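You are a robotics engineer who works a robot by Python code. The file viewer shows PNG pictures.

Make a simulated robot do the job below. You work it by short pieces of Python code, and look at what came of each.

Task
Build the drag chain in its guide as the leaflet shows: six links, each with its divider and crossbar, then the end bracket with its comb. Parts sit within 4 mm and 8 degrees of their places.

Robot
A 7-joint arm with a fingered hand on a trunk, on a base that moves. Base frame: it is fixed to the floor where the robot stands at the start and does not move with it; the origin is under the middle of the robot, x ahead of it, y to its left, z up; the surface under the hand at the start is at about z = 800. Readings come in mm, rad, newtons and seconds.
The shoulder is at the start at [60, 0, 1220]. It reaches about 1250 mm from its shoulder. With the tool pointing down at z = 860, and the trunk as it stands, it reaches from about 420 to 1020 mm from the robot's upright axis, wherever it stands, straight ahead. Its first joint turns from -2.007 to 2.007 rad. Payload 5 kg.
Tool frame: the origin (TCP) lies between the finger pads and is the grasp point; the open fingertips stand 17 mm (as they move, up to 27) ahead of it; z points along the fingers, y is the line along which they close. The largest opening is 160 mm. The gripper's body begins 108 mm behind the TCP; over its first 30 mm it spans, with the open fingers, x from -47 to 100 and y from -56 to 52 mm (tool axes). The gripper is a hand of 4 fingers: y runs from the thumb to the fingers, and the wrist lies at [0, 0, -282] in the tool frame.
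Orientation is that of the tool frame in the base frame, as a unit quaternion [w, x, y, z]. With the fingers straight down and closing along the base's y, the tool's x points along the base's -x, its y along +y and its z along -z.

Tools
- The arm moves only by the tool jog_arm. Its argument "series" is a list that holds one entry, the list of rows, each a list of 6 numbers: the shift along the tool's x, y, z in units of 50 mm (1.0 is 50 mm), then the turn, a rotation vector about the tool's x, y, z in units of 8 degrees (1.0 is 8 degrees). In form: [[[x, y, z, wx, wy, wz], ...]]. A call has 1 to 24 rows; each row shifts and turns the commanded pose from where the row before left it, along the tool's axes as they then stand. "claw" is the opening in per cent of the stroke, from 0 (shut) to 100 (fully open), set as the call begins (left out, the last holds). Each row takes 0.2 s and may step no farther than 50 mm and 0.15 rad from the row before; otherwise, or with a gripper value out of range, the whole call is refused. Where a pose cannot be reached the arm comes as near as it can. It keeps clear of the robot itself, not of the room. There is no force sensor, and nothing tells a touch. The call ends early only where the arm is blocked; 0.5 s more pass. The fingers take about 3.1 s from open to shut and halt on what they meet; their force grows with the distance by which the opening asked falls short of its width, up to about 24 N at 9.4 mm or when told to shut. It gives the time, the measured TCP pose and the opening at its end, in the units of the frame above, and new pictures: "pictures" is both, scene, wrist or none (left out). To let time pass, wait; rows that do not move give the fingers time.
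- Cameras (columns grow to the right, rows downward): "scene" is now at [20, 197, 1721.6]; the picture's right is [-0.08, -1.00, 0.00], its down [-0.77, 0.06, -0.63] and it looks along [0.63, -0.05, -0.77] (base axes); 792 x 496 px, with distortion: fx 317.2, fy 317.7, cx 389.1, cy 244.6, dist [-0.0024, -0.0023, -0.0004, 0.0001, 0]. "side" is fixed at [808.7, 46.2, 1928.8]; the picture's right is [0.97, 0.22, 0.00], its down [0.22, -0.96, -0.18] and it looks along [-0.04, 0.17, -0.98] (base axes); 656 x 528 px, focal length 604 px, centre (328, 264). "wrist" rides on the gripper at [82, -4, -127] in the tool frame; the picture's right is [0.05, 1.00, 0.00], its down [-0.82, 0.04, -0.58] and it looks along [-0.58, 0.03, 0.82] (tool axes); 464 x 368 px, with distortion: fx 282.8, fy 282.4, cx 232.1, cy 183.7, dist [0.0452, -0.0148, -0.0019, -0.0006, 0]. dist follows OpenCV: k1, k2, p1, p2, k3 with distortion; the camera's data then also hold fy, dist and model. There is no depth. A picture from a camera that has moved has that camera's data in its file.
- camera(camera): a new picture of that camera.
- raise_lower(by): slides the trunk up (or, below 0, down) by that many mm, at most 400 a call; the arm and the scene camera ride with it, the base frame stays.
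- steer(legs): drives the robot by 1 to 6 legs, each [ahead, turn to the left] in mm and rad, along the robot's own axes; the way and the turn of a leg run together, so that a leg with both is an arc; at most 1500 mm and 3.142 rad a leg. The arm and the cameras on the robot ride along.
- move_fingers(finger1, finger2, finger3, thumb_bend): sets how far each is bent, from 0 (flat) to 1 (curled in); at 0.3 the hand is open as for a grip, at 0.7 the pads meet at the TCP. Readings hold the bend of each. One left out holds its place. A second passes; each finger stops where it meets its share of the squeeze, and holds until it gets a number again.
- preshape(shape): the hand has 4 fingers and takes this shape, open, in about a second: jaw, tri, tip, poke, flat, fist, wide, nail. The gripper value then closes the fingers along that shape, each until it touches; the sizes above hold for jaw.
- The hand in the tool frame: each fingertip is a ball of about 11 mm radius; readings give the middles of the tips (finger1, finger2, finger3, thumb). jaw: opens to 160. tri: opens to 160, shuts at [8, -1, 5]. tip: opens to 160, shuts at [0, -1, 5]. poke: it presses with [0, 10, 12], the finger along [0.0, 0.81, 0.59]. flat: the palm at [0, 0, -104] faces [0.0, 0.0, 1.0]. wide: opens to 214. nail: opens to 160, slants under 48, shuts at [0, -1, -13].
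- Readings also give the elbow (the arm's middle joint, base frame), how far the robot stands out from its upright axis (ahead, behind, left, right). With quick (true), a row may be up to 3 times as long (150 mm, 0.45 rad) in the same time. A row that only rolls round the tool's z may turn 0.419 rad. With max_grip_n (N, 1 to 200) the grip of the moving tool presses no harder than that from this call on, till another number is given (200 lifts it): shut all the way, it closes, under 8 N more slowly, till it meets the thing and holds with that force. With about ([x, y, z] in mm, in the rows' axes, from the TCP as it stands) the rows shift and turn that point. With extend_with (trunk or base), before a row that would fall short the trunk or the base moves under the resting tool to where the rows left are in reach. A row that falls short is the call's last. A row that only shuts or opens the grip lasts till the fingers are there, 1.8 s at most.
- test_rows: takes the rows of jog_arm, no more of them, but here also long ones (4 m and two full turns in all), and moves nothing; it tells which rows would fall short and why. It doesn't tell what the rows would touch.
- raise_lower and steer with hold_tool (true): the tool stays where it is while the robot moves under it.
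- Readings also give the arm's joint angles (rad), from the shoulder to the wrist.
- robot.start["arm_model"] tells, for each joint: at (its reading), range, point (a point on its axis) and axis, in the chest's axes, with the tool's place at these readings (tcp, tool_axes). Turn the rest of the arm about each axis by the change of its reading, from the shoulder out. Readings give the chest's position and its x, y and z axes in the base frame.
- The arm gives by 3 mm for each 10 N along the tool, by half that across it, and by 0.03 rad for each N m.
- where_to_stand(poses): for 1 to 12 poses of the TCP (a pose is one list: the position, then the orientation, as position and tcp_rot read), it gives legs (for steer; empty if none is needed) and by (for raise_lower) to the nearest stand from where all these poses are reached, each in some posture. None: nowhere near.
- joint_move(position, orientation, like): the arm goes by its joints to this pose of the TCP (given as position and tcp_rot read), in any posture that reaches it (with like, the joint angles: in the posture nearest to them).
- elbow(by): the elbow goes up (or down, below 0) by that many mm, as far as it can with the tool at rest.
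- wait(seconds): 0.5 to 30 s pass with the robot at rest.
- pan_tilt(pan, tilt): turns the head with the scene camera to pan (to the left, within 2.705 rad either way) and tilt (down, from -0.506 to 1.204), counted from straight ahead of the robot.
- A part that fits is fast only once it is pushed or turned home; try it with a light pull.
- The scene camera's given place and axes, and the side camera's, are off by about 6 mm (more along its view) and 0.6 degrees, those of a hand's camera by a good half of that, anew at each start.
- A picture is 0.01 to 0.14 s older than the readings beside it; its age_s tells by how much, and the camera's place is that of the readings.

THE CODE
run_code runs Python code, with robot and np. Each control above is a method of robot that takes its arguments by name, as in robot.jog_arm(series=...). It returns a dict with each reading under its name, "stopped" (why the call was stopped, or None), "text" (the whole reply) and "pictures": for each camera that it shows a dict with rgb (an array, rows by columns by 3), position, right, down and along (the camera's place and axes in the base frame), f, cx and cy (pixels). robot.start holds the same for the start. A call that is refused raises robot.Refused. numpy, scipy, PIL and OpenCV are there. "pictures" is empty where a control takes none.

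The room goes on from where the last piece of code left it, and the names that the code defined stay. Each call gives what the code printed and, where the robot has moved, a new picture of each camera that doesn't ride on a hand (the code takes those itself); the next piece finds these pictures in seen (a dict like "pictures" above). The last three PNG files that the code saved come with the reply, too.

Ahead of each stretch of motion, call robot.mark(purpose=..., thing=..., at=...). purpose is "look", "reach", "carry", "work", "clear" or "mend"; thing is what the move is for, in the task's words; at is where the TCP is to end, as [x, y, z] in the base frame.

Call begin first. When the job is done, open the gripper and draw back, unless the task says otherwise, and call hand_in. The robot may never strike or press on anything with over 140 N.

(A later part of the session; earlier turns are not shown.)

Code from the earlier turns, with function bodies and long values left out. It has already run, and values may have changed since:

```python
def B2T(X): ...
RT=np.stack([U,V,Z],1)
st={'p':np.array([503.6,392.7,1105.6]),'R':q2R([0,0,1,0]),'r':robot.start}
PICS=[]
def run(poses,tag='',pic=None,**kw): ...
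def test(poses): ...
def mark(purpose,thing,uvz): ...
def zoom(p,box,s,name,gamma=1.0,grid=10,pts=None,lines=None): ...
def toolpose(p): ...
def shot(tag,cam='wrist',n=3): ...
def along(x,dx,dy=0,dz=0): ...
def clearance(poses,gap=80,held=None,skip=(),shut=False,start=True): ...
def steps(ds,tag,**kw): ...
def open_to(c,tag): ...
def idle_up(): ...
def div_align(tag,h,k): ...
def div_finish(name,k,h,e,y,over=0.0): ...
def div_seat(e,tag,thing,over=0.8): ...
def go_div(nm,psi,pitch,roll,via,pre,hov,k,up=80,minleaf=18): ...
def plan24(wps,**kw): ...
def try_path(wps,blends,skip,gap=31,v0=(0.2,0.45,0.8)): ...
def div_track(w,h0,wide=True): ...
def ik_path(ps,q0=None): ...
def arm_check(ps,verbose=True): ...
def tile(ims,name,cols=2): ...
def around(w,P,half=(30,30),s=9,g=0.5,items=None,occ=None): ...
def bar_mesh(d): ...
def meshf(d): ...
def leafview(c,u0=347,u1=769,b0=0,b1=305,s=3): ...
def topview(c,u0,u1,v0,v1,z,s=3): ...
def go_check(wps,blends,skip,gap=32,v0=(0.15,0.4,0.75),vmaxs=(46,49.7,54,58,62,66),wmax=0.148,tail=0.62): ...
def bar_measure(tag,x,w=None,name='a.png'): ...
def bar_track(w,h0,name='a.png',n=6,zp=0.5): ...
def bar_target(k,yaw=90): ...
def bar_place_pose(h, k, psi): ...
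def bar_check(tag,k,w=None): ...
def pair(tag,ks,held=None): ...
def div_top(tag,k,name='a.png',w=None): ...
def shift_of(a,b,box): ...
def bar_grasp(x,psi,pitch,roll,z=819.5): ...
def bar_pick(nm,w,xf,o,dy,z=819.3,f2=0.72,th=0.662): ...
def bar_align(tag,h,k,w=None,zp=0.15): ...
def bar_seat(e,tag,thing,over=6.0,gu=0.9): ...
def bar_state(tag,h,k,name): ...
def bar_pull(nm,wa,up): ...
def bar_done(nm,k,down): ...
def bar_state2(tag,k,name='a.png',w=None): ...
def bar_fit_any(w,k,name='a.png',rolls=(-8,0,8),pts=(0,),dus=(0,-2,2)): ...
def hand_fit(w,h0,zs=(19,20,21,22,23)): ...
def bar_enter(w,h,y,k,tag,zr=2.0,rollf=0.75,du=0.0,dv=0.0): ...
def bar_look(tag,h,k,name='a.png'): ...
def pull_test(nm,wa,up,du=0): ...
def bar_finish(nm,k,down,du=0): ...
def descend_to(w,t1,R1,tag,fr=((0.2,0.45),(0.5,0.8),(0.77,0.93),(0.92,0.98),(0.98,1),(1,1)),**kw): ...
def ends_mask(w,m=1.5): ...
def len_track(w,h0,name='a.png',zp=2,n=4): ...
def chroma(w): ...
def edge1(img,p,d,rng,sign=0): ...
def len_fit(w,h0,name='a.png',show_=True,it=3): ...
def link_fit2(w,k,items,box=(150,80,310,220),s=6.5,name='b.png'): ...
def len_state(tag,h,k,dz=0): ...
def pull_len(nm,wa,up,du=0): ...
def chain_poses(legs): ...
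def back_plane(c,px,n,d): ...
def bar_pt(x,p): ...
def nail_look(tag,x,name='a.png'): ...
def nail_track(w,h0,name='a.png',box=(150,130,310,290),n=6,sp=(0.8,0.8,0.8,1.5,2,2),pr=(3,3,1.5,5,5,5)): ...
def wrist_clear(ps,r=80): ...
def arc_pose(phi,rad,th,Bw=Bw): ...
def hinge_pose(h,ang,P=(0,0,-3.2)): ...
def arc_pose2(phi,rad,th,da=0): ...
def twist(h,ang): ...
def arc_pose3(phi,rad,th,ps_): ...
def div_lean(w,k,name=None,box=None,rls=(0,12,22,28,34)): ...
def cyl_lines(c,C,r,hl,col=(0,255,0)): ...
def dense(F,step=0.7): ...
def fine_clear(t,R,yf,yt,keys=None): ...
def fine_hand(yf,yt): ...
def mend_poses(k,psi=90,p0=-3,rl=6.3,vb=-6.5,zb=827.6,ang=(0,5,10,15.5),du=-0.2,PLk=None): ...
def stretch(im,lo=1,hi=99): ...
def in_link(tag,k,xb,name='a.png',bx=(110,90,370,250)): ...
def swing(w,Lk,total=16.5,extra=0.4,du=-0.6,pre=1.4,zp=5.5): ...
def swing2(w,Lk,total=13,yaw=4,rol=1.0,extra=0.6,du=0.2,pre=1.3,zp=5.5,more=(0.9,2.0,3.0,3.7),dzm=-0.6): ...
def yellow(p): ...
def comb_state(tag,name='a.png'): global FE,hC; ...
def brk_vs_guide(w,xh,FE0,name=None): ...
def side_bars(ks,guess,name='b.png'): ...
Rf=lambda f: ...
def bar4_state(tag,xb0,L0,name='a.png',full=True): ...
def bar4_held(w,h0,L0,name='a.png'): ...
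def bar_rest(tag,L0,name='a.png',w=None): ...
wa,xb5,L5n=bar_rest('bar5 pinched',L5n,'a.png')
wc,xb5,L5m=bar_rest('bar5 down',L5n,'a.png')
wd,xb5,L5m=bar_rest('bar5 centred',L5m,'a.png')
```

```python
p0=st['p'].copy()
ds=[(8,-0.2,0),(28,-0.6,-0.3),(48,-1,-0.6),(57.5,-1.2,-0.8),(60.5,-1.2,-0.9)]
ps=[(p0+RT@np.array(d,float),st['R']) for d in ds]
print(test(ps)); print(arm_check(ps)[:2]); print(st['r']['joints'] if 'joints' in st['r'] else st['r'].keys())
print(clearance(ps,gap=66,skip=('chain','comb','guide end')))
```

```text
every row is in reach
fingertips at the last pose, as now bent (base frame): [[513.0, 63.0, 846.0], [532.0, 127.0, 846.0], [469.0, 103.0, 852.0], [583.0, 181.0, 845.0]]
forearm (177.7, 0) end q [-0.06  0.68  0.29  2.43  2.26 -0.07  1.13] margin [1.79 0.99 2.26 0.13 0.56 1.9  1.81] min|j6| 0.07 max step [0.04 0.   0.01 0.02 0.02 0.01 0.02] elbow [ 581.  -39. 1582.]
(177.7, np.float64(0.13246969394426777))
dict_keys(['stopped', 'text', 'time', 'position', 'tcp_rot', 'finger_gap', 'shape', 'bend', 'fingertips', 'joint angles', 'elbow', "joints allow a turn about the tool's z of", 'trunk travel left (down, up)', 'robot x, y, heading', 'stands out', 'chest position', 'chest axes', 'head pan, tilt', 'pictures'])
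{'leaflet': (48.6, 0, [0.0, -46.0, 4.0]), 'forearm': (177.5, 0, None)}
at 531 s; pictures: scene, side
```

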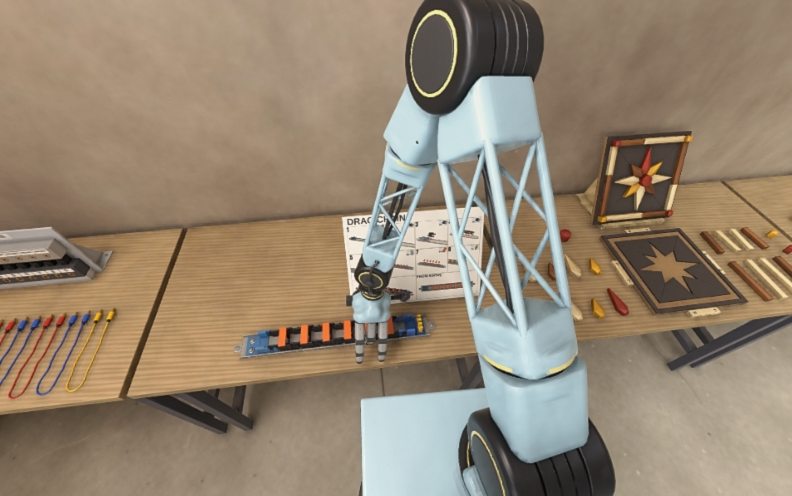

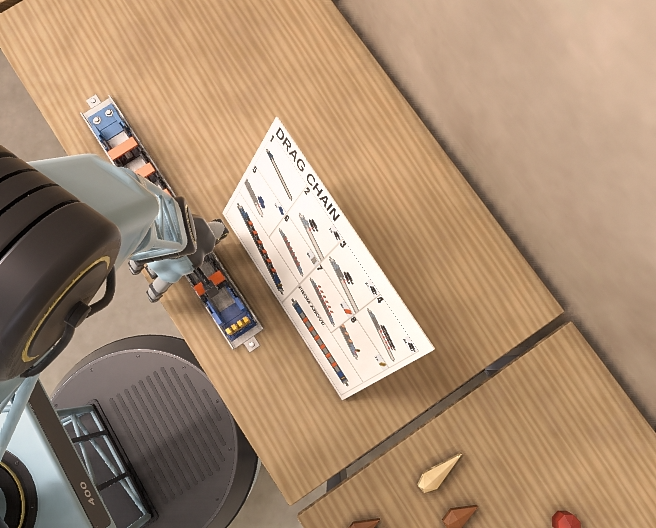

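```python
mark('clear','crossbar of link 5',(392,-2,852))
r=open_to(42,'bar5 open')
print(r['finger_gap'])
if r['finger_gap']>62:
    mark('reach','crossbar of link 6',(453.5,-3,851))
    r=steps(ds,'to bar6')
    w,xb6,L6n=bar_rest('bar6 before pinch',along(L5m,61.3),'a.png')
    zoom(w,(0,0,464,368),2.2,'b.png',0.6)
```

```text
[bar5 open] t=533.0 at [389.77  -3.31 853.7 ] err [-2.82 -1.82  1.51] ang [-0.17 -0.12 -0.09] gap 66.9 stopped None
66.9
[to bar6] t=534.5 at [452.2   -4.48 850.1 ] err [-0.89 -1.78 -1.19] ang [-0.2  -0.01  0.06] gap 66.9 stopped None
best [455.22  -4.37 802.3   -0.22   0.     0.  ] score 6.19
best [454.06  -4.25 831.8   89.8    0.     0.  ] score 7.94
bar - place [-1.16  0.11  0.02] err [-1.  -1.5 -1.2] tcp [452.1  -4.2 850.1] tips in bar [[-37.2, 2.6, 13.0], [38.9, 2.5, 12.8]]
at 535 s; pictures: scene, side, a.png, b.png
```

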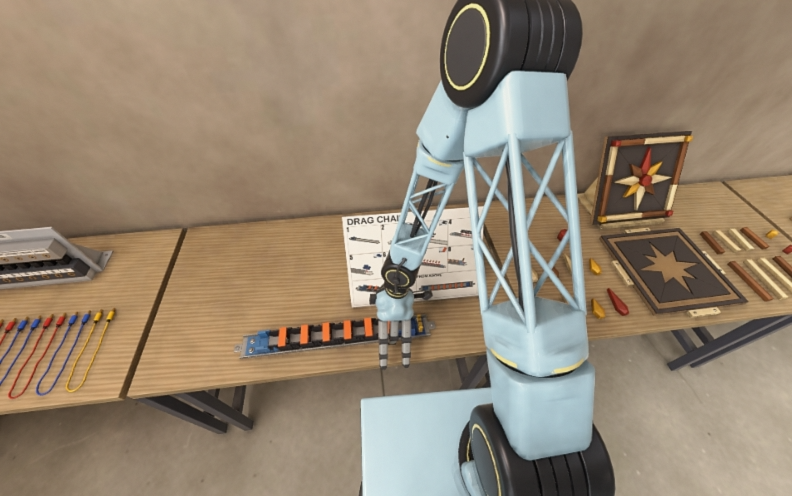

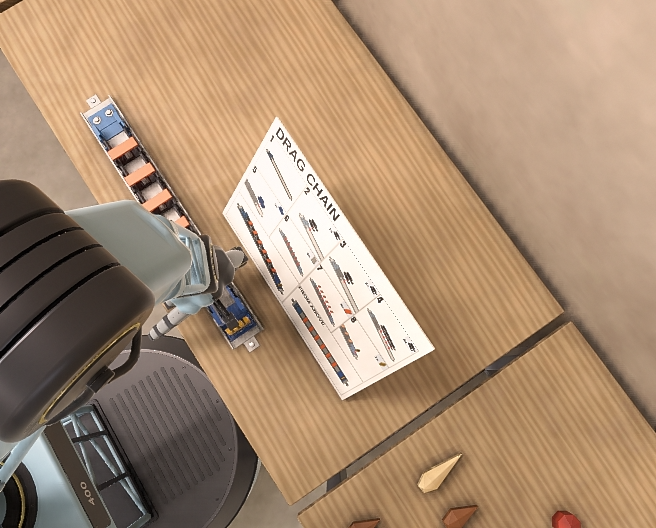

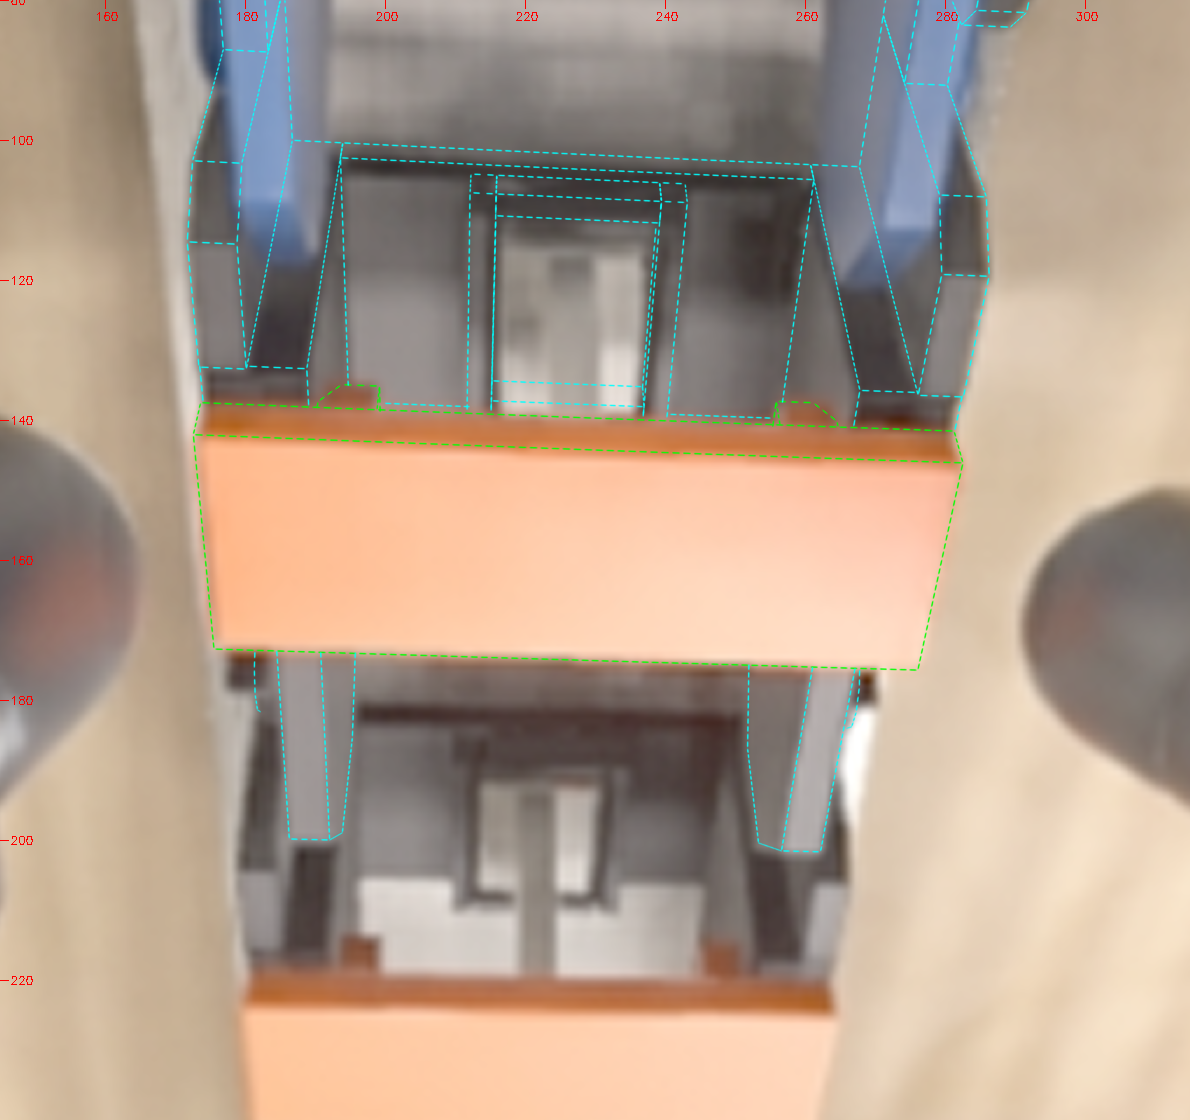

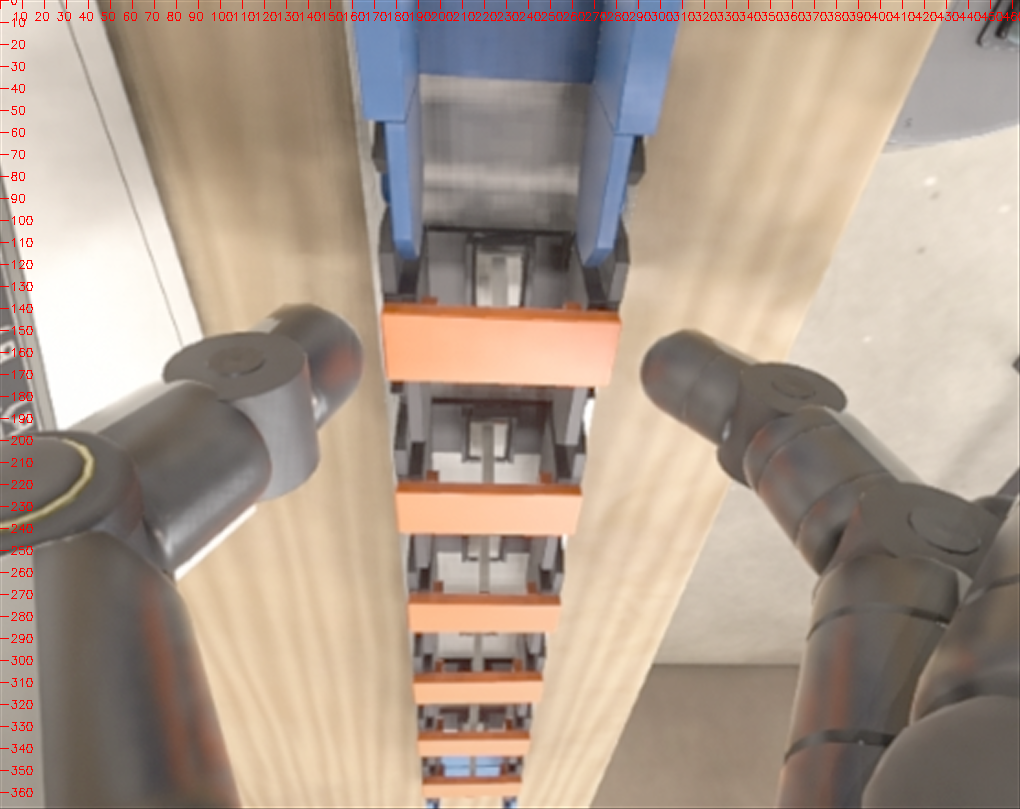

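```python
mark('work','crossbar of link 6',(454,-4,854))
r=steps([(1.6,0.3,0.1)],'bar6 pinch',claw=36,max_grip_n=6)
r=open_to(0,'bar6 pinch shut')
print(r['fingertips'])
wa,xb6,L6n=bar_rest('bar6 pinched',np.r_[454.1,-4.3,802.5,-0.2,0,0],'a.png')
```

```text
[bar6 pinch] t=535.2 at [452.66  -3.5  850.1 ] err [-2.04 -1.11 -1.29] ang [-0.16 -0.12  0.06] gap 59.5 stopped None
[bar6 pinch shut] t=536.0 at [452.8   -3.51 850.3 ] err [-1.9  -1.11 -1.09] ang [-0.16 -0.12  0.06] gap 52.3 stopped None
[[30.3, 111.2, -5.0], [-0.3, 35.4, 6.7], [-29.7, 110.9, -5.5], [-0.1, -38.7, 4.6]]
best [453.99  -4.44 802.48  -0.24   0.     0.  ] score 6.19
best [453.6   -4.54 831.98  89.58   0.     0.  ] score 8.04
bar - place [-0.39 -0.1  -0.19] err [-1.5 -1.9 -1. ] tcp [453.2  -4.3 850.3] tips in bar [[-37.0, 1.0, 13.0], [39.1, 1.2, 12.9]]
at 536 s; pictures: scene, side, a.png
```

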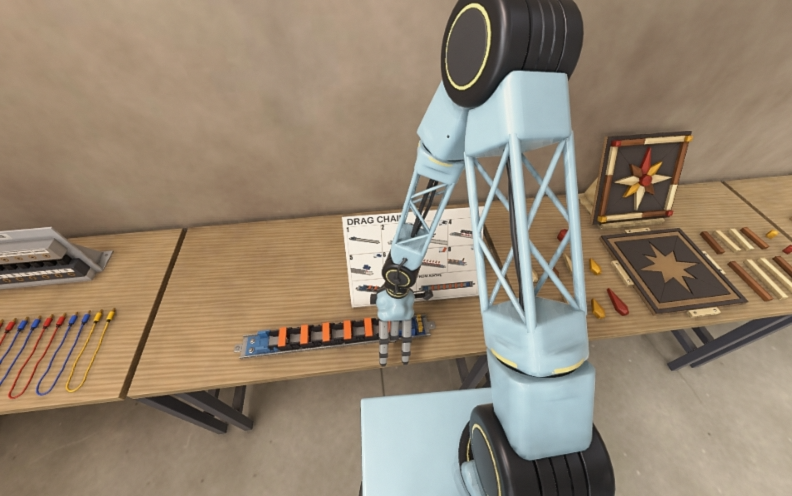

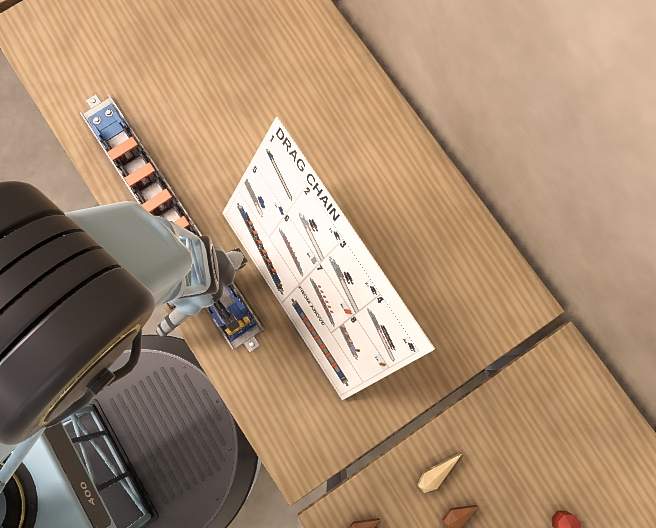

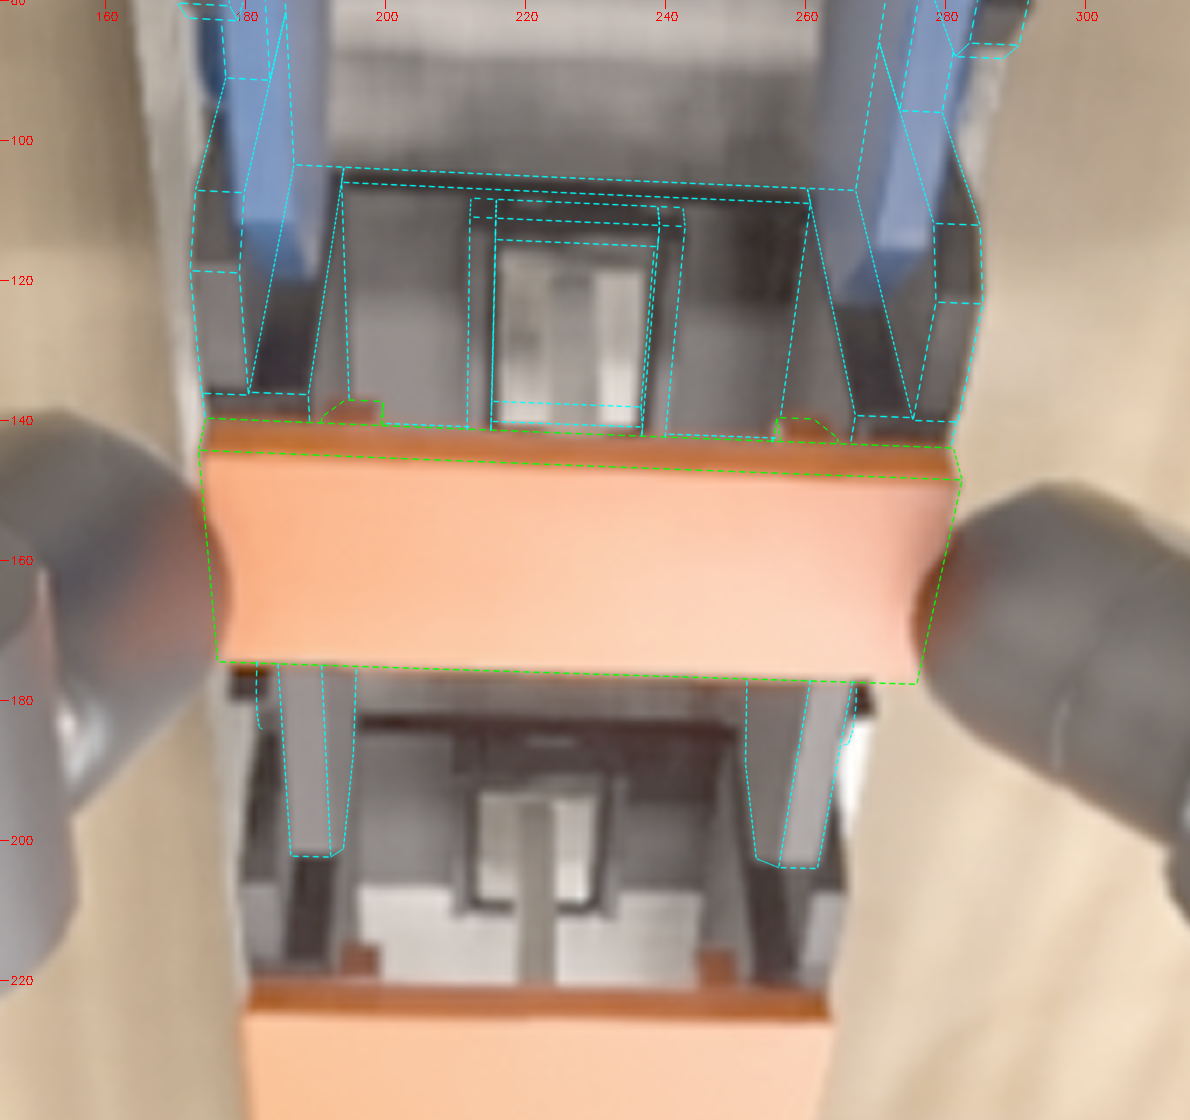

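```python
wb=pull_len('bar6',wa,3.2)
for n_,box in(('bracket L',(176,92,194,122)),('bracket R',(262,95,284,126))): print(n_,shift_of(wa,wb,box))
```

```text
[bar6 pull] t=536.9 at [453.91  -4.11 854.4 ] err [-0.78 -1.71 -0.19] ang [-0.16 -0.12  0.06] gap 52.2 stopped None
hand rose 3.6 [[29.6, 94.3, 4.7], [-0.3, 35.4, 6.7], [-30.0, 94.7, 4.4], [-0.1, -38.7, 4.6]]
bar lug L [ 0.99  0.4  -0.8 ]
bar lug R [ 0.99 -0.2  -1.2 ]
link L [ 0.97  0.8  -1.  ]
link R [ 0.96 -0.4  -1.2 ]
link far [0.89 0.   2.2 ]
link far R [0.91 0.2  1.6 ]
prev bar [ 0.99  0.2  -3.2 ]
bracket L [ 0.97  1.   -1.2 ]
bracket R [ 0.95 -1.   -0.8 ]
at 537 s; pictures: scene, side, b.png
```

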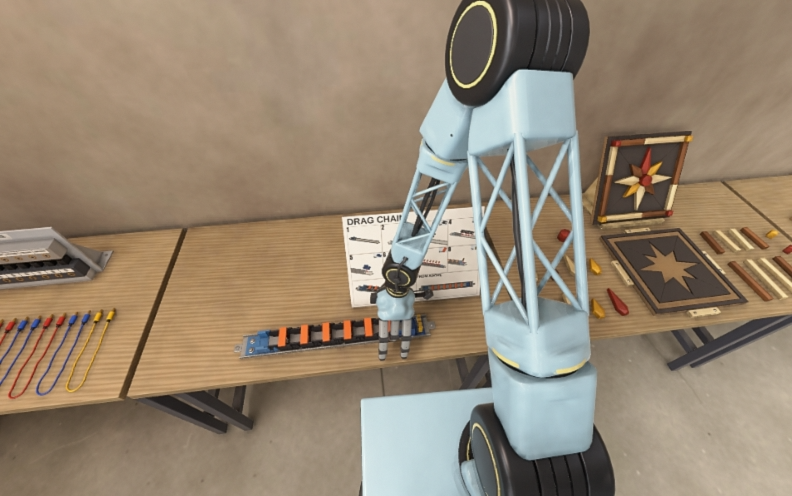

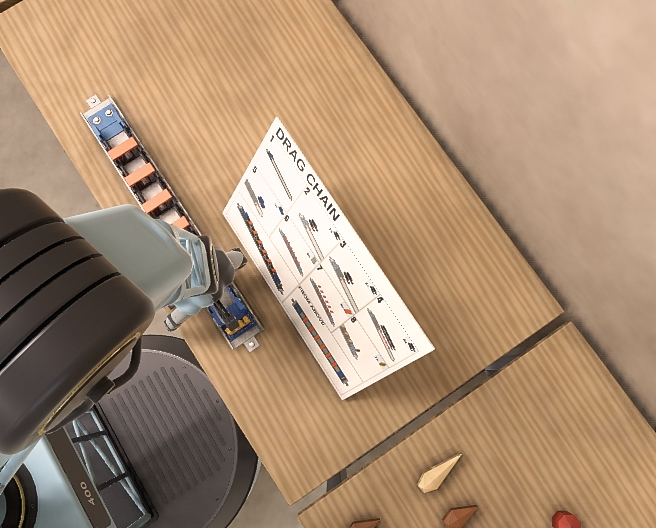

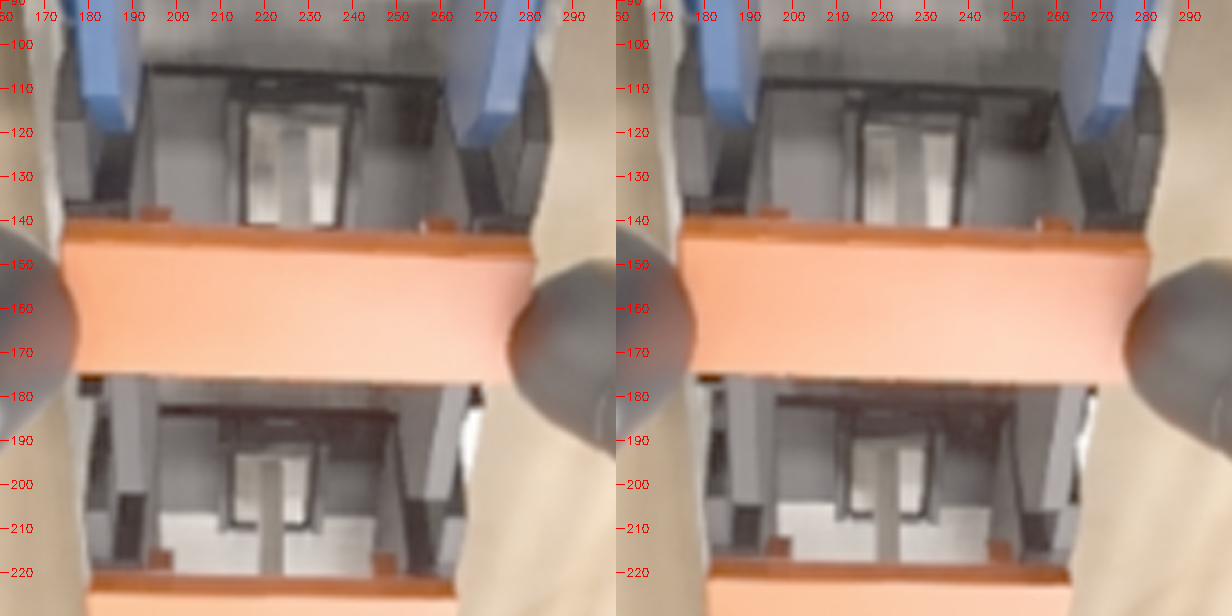

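```python
r=steps([(0,0.2,-1.5),(0,0.5,-2.7),(0,0.7,-3.3)],'bar6 down')
wc,xb6,L6m=bar_rest('bar6 down',L6n,'a.png')
for n_,box in(('bar lug L',(188,134,204,148)),('link L',(172,112,195,134)),('link R',(262,118,284,138)),('link far',(182,185,200,208)),('link far R',(250,185,268,210)),('floor edge',(200,100,255,114)),('prev bar',(180,212,270,232))): print(n_,shift_of(wa,wc,box))
```

```text
[bar6 down] t=538.0 at [454.12  -4.19 851.2 ] err [-0.57 -2.49 -0.09] ang [-0.16 -0.12  0.06] gap 52.2 stopped None
best [455.36  -4.55 803.23  -0.23   0.     0.  ] score 6.22
best [455.2   -4.63 832.73  90.05   0.     0.  ] score 8.04
bar - place [-0.16 -0.08  0.28] err [ 0.1 -2.7 -0.3] tcp [454.8  -4.4 851. ] tips in bar [[-36.9, 1.2, 13.0], [39.1, 0.8, 12.8]]
bar lug L [0.99 0.2  0.2 ]
link L [0.99 0.4  0.4 ]
link R [0.99 0.2  0.4 ]
link far [0.99 0.4  0.2 ]
link far R [0.99 0.2  0.2 ]
floor edge [ 0.97 -0.2   0.2 ]
prev bar [0.99 0.4  0.2 ]
at 538 s; pictures: scene, side, a.png
```

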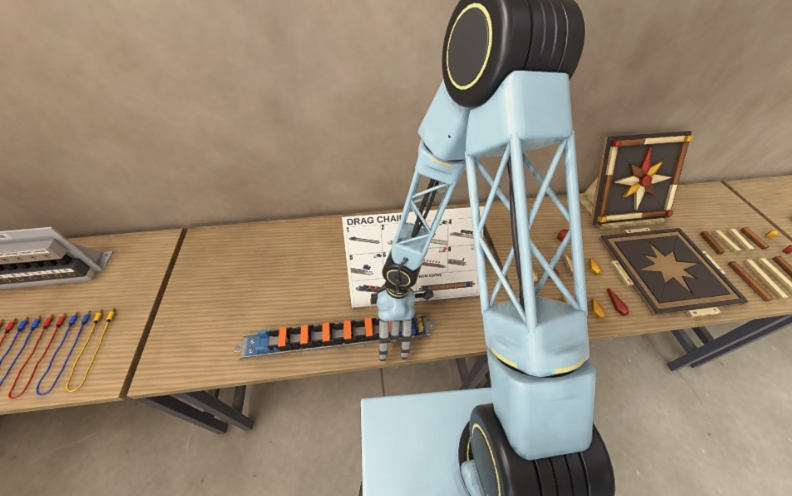

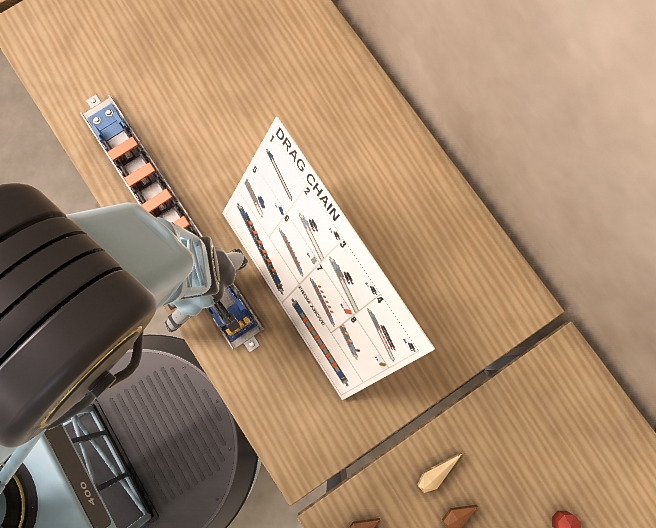

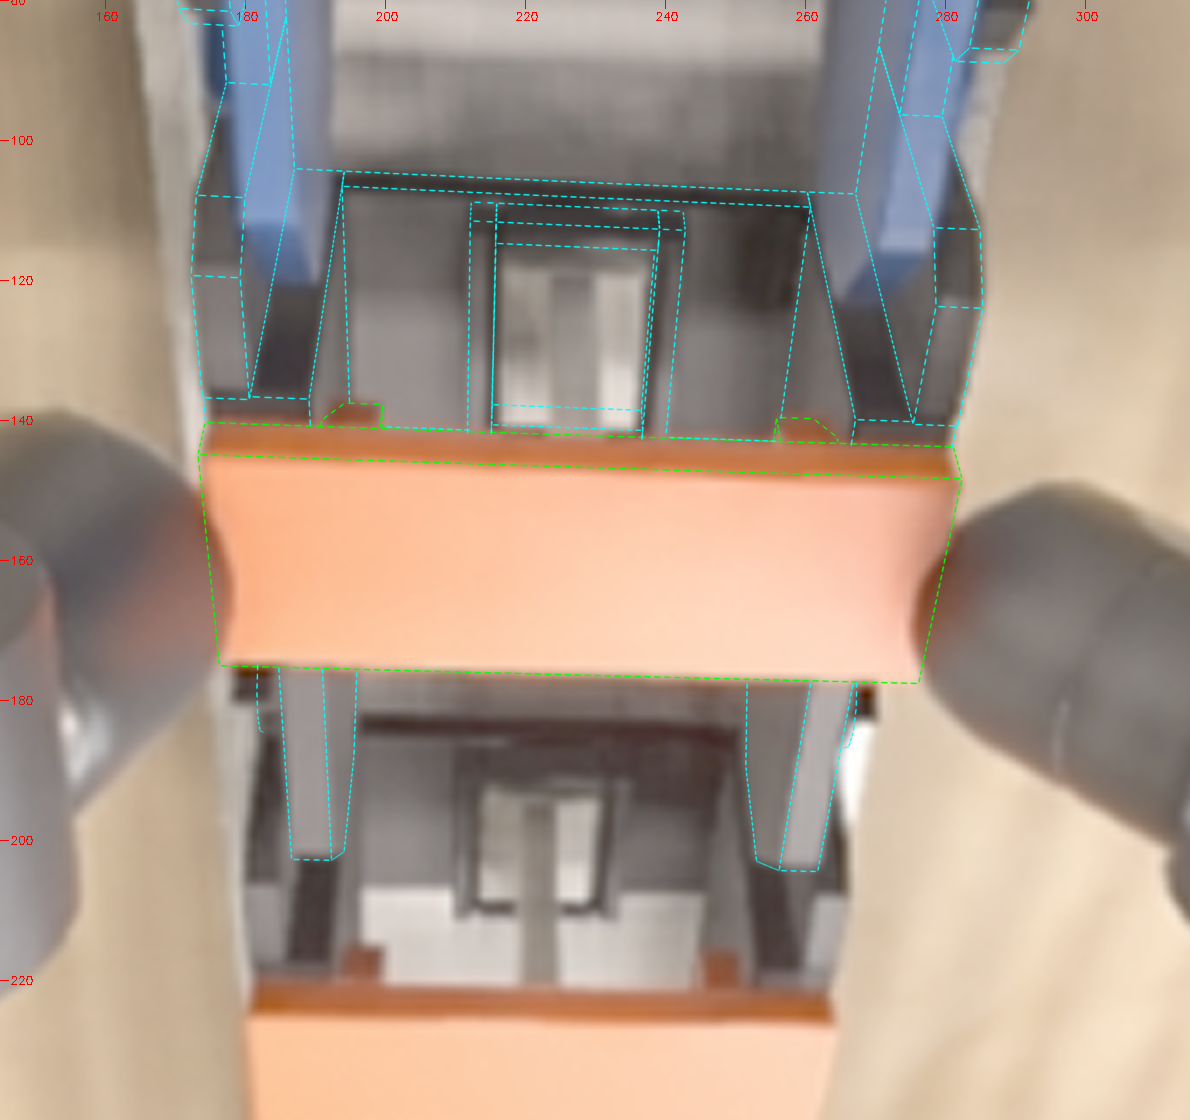

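```python
mark('clear','crossbar of link 6',(454.5,-3,852))
r=open_to(42,'bar6 open')
w6o=shot('bar6 opened')
for i,p in enumerate(PICS[-26:]):
    rr=p['r'];print(len(PICS)-26+i,p['tag'],p['cam'],rr.get('time'),rr.get('finger_gap'),B2T(toolpose(p)[0]).round(1) if p['cam']=='wrist' else '',rr['fingertips'][1],rr['fingertips'][3])
zoom(w6o,(140,60,320,368),4,'a.png',0.55)
```

```text
[bar6 open] t=539.7 at [454.51  -3.14 849.9 ] err [-0.19 -1.44 -1.39] ang [-0.16 -0.12  0.06] gap 67.0 stopped None
256 C pull wrist 504.7 39.0 [544.9   0.2 840.5] [-0.3, 29.6, 6.4] [-0.2, -32.2, 4.4]
257 chain side 504.7 39.0  [-0.3, 29.6, 6.4] [-0.2, -32.2, 4.4]
258 C press2 wrist 506.8 39.4 [543.2   0.6 836.1] [-0.3, 29.6, 6.4] [0.3, -31.0, 4.2]
259 C pull2 wrist 508.2 38.8 [542.8   0.3 839.3] [-0.3, 29.6, 6.4] [0.2, -31.6, 4.2]
260 C drawn wrist 509.8 38.8 [549.7  -1.9 838.5] [-0.3, 29.6, 6.4] [0.2, -31.6, 4.2]
261 chain side 509.8 38.8  [-0.3, 29.6, 6.4] [0.2, -31.6, 4.2]
262 C mid wrist 511.0 38.8 [545.7  -2.5 837.3] [-0.3, 29.6, 6.4] [0.2, -31.6, 4.2]
263 C open wrist 512.9 57.4 [546.8  -2.3 836.7] [-0.3, 39.9, 6.8] [0.4, -41.6, 4.5]
264 R4 hover wrist 515.6 66.8 [324.4  -3.7 863.4] [-0.3, 44.1, 6.6] [0.1, -45.8, 3.9]
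265 R4 down wrist 517.0 66.8 [321.6  -2.4 849.7] [-0.3, 44.1, 6.6] [0.1, -45.8, 3.9]
266 R4 over wrist 520.0 51.4 [329.6  -2.1 853.8] [0.4, 35.7, 5.7] [-0.7, -39.2, 4.6]
267 R4 press wrist 521.4 51.4 [330.3  -3.7 848. ] [0.0, 34.3, 6.0] [-0.7, -39.2, 4.6]
268 R4 pull wrist 522.4 51.4 [331.9  -2.6 853. ] [-0.1, 36.4, 5.6] [-0.7, -39.2, 4.6]
269 R4 back wrist 523.1 51.4 [330.5  -3.8 850.3] [-0.1, 36.4, 5.6] [-0.7, -39.2, 4.6]
270 R4 open wrist 524.7 66.6 [330.5  -3.8 849.9] [-0.7, 44.1, 5.4] [-0.4, -46.7, 3.7]
271 R5 at wrist 526.6 66.6 [392.3  -1.7 849.6] [-0.7, 44.1, 5.4] [-0.4, -46.7, 3.7]
272 bar5 before pinch wrist 526.6 66.6 [392.3  -1.7 849.6] [-0.7, 44.1, 5.4] [-0.4, -46.7, 3.7]
273 bar5 pinched wrist 528.4 51.4 [391.3  -4.7 851.5] [-0.4, 34.4, 6.1] [-0.4, -38.6, 4.0]
274 bar5 pull wrist 529.5 51.1 [391.   -4.9 853.9] [-0.4, 34.4, 6.1] [-0.4, -38.6, 4.0]
275 bar5 down wrist 530.5 51.4 [391.6  -4.6 851.4] [-0.4, 34.4, 6.1] [-0.4, -38.6, 4.0]
276 bar5 centred wrist 531.2 51.1 [391.4  -2.7 852.1] [-0.4, 34.4, 6.1] [-0.4, -38.6, 4.0]
277 bar6 before pinch wrist 534.5 66.9 [452.1  -4.2 850.1] [-0.8, 44.5, 6.3] [0.3, -45.6, 4.1]
278 bar6 pinched wrist 536.0 52.3 [453.2  -4.3 850.3] [-0.3, 35.4, 6.7] [-0.1, -38.7, 4.6]
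279 bar6 pull wrist 536.9 52.2 [454.6  -3.9 853.9] [-0.3, 35.4, 6.7] [-0.1, -38.7, 4.6]
280 bar6 down wrist 538.0 52.2 [454.8  -4.4 851. ] [-0.3, 35.4, 6.7] [-0.1, -38.7, 4.6]
281 bar6 opened wrist 539.7 67.0 [454.2  -3.4 850.3] [-0.3, 44.3, 6.3] [-0.5, -46.5, 4.1]
at 540 s; pictures: scene, side, a.png
```

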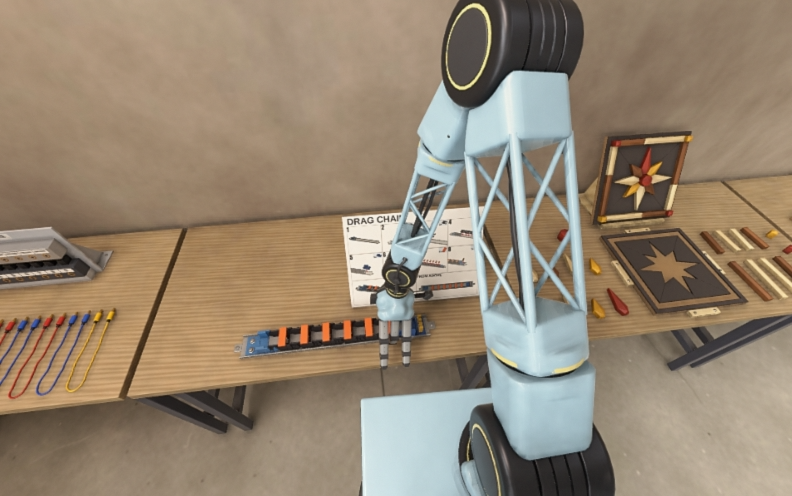

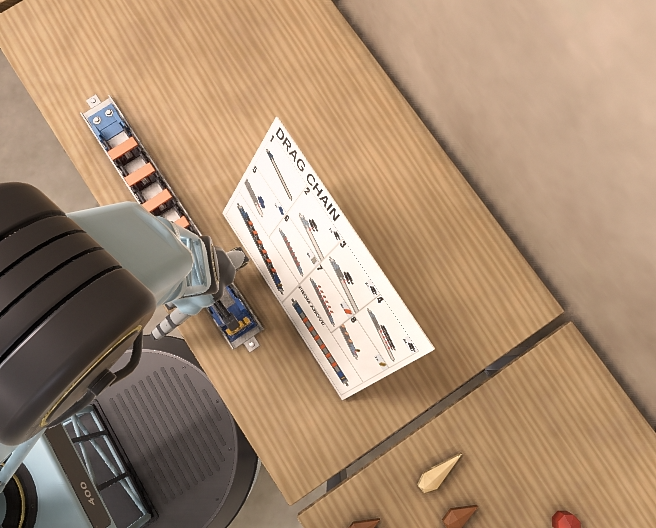

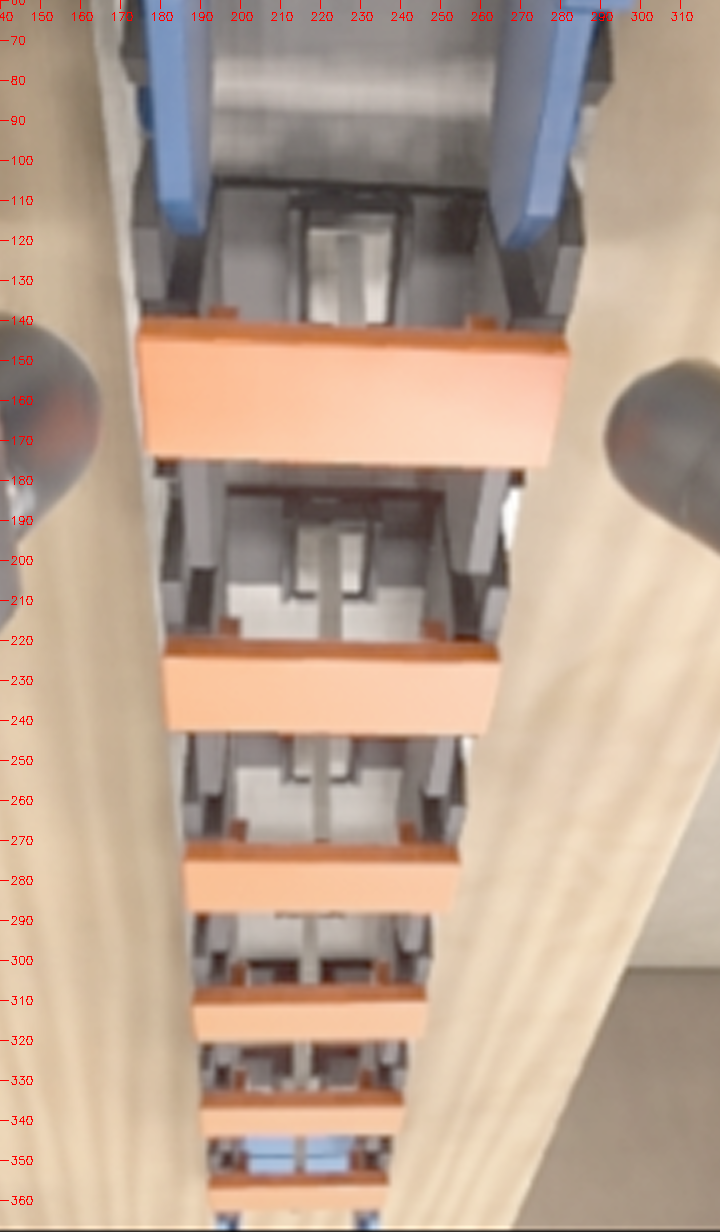

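```python
ims=[zoom(PICS[i],(160,100,300,210),4.4,None,0.55) for i in(266,267,268,269,278,279)]
tile(ims,'a.png',cols=2)
for a,b in((269,268),(267,268),(280,279)):
    print(a,b)
    for n_,box in(('bar lug L',(188,136,204,150)),('bar lug R',(250,139,268,153)),('link L',(172,112,195,138)),('link R',(262,118,284,142)),('link far',(182,185,200,208)),('link far R',(250,185,268,210)),('floor edge',(200,100,255,116)),('prev bar',(180,212,270,232))): print('  ',n_,shift_of(PICS[a],PICS[b],box))
```

```text
269 268
   bar lug L [ 0.98  0.2  -0.4 ]
   bar lug R [ 0.98 -0.4  -0.2 ]
   link L [ 0.95  0.8  -0.6 ]
   link R [ 0.92 -0.6  -0.4 ]
   link far [0.81 0.4  4.4 ]
   link far R [0.88 0.4  2.4 ]
   floor edge [ 0.93 -0.6   4.6 ]
   prev bar [ 0.98  0.8  -1.8 ]
267 268
   bar lug L [ 0.91  0.8  -2.2 ]
   bar lug R [ 0.97 -0.4  -2.  ]
   link L [ 0.94  1.4  -2.4 ]
   link R [ 0.89 -0.6  -1.8 ]
   link far [0.79 0.6  2.6 ]
   link far R [ 0.9  0.6 -2.2]
   floor edge [ 0.92 -0.4   3.4 ]
   prev bar [ 0.96  1.2  -3.6 ]
280 279
   bar lug L [ 0.98  0.2  -1.  ]
   bar lug R [ 0.99 -0.2  -1.4 ]
   link L [ 0.98  0.4  -1.4 ]
   link R [ 0.96 -0.6  -1.6 ]
   link far [ 0.89 -0.2   1.6 ]
   link far R [0.89 0.   1.6 ]
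   floor edge [ 0.93 -0.4   2.4 ]
   prev bar [ 0.99 -0.2  -3.4 ]
at 540 s; pictures: a.png
```

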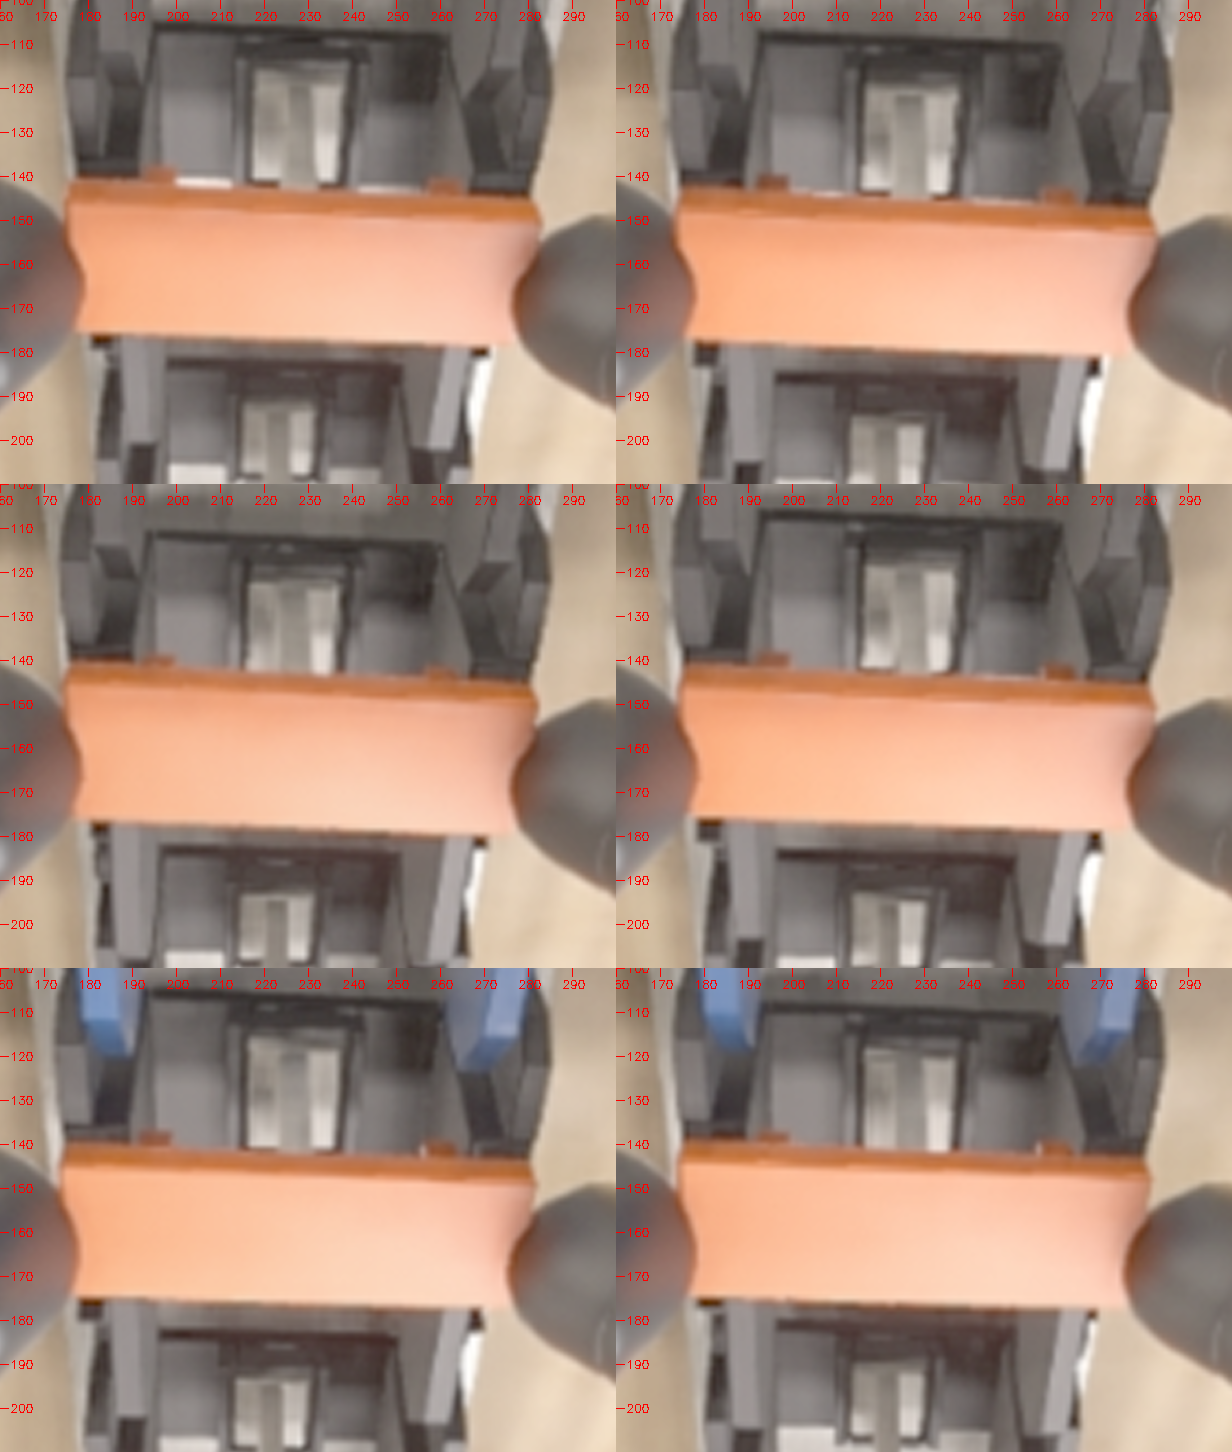

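```python
print(st['r']['joint angles'],st['r']['chest position'],st['r']['robot x, y, heading'],st['r']['trunk travel left (down, up)'])
print(B2T(np.r_[st['r']['robot x, y, heading'][:2],800]),B2T(np.array(st['r']['chest position'],float)))
```

```text
[-0.058, 0.682, 0.288, 2.433, 2.243, -0.077, 1.141] [360.2, -268.0, 1219.5] [363.1, -268.0, 0.772] [-575.0, 415.0]
[ 598.56 -442.71  800.  ] [ 596.45 -444.7  1219.5 ]
at 540 s; pictures: none, as the robot has not moved
```

```python
R0=st['R'].copy()
for end in [(640,-10,960),(690,0,960),(700,10,940),(660,10,930)]:
    wps=[((455,-4,915),R0),(end,R0)]
    print(end)
    ps,kw,cl,fa,ok=go_check(wps,[45],skip=('chain','comb','guide end'),gap=100)
    print(kw,ok)
```

```text
(640, -10, 960)
11 vmax 46 {'leaflet': (33.3, 0, [0.0, -62.0, 4.0])}
forearm (180.5, 0) end q [ 0.9   0.52  0.85  2.49  2.44 -0.43  0.51] margin [1.05 0.84 1.72 0.06 0.42 1.58 1.87] min|j6| 0.10 max step [0.18 0.05 0.14 0.02 0.05 0.08 0.12] elbow [ 802. -199. 1638.]
every row is in reach
{} True
(690, 0, 960)
12 vmax 46 {'leaflet': (33.3, 0, [0.0, -62.0, 4.0])}
forearm (180.6, 0) end q [ 1.02  0.55  0.86  2.44  2.44 -0.48  0.39] margin [0.94 0.86 1.71 0.08 0.43 1.53 1.87] min|j6| 0.10 max step [0.18 0.05 0.14 0.02 0.05 0.08 0.12] elbow [ 834. -216. 1629.]
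every row is in reach
{} True
(700, 10, 940)
12 vmax 46 {'leaflet': (33.3, 0, [0.0, -62.0, 4.0])}
forearm (180.6, 0) end q [ 0.97  0.6   0.79  2.41  2.39 -0.46  0.41] margin [0.98 0.88 1.78 0.08 0.48 1.55 1.87] min|j6| 0.10 max step [0.17 0.05 0.14 0.03 0.05 0.09 0.12] elbow [ 844. -197. 1614.]
every row is in reach
{} True
(660, 10, 930)
11 vmax 46 {'leaflet': (33.3, 0, [0.0, -62.0, 4.0])}
forearm (180.7, 0) end q [ 0.84  0.6   0.74  2.44  2.36 -0.41  0.53] margin [1.11 0.89 1.82 0.09 0.51 1.6  1.87] min|j6| 0.10 max step [0.17 0.05 0.14 0.02 0.05 0.09 0.12] elbow [ 819. -168. 1614.]
every row is in reach
{} True
at 540 s; pictures: scene, side
```

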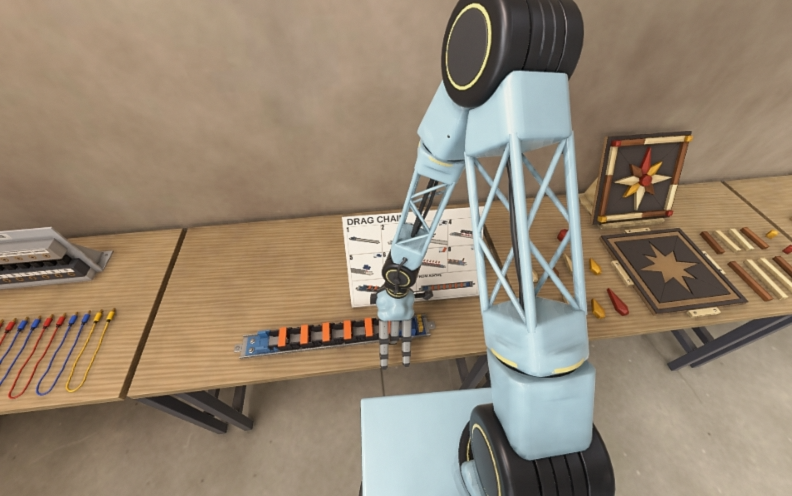

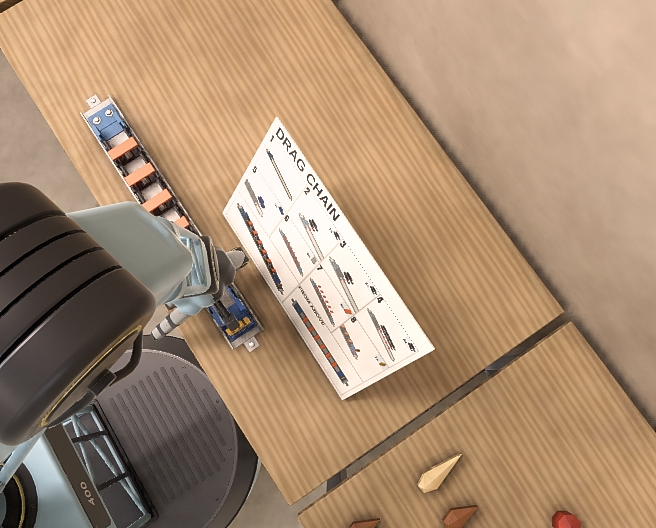

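```python
wps=[((455,-4,918),R0),((690,-3,960),R0)]
ps,kw,cl,fa,ok=go_check(wps,[45],skip=('chain','comb','guide end'),gap=100)
print(clearance(ps[3:],gap=160,skip=(),start=False))
if ok:
    mark('clear','drag chain',(690,-3,960))
    r=run(ps,'draw back',claw=100,**kw)
    wf=shot('final',n=5); sf=shot('final','side',n=5); cf=shot('final','scene',n=5)
    zoom(wf,(150,100,310,368),4.5,'a.png',0.6)
    zoom(sf,(70,85,280,365),4.5,'b.png',0.8)
    zoom(cf,(225,295,450,375),6,'c.png',0.8)
```

```text
12 vmax 46 {'leaflet': (33.3, 0, [0.0, -62.0, 4.0])}
forearm (180.6, 0) end q [ 1.02  0.55  0.86  2.45  2.44 -0.48  0.39] margin [0.93 0.86 1.71 0.07 0.43 1.53 1.87] min|j6| 0.10 max step [0.18 0.05 0.14 0.02 0.05 0.09 0.12] elbow [ 833. -218. 1630.]
every row is in reach
{'leaflet': (45.6, 0, [0.0, -92.0, 4.0]), 'forearm': (216.0, 0, None)}
[draw back] t=542.8 at [689.82  -4.89 958.7 ] err [-0.18 -1.89 -1.3 ] ang [-0.21 -0.01  0.02] gap 159.6 stopped None
at 543 s; pictures: scene, side, a.png, b.png, c.png
```

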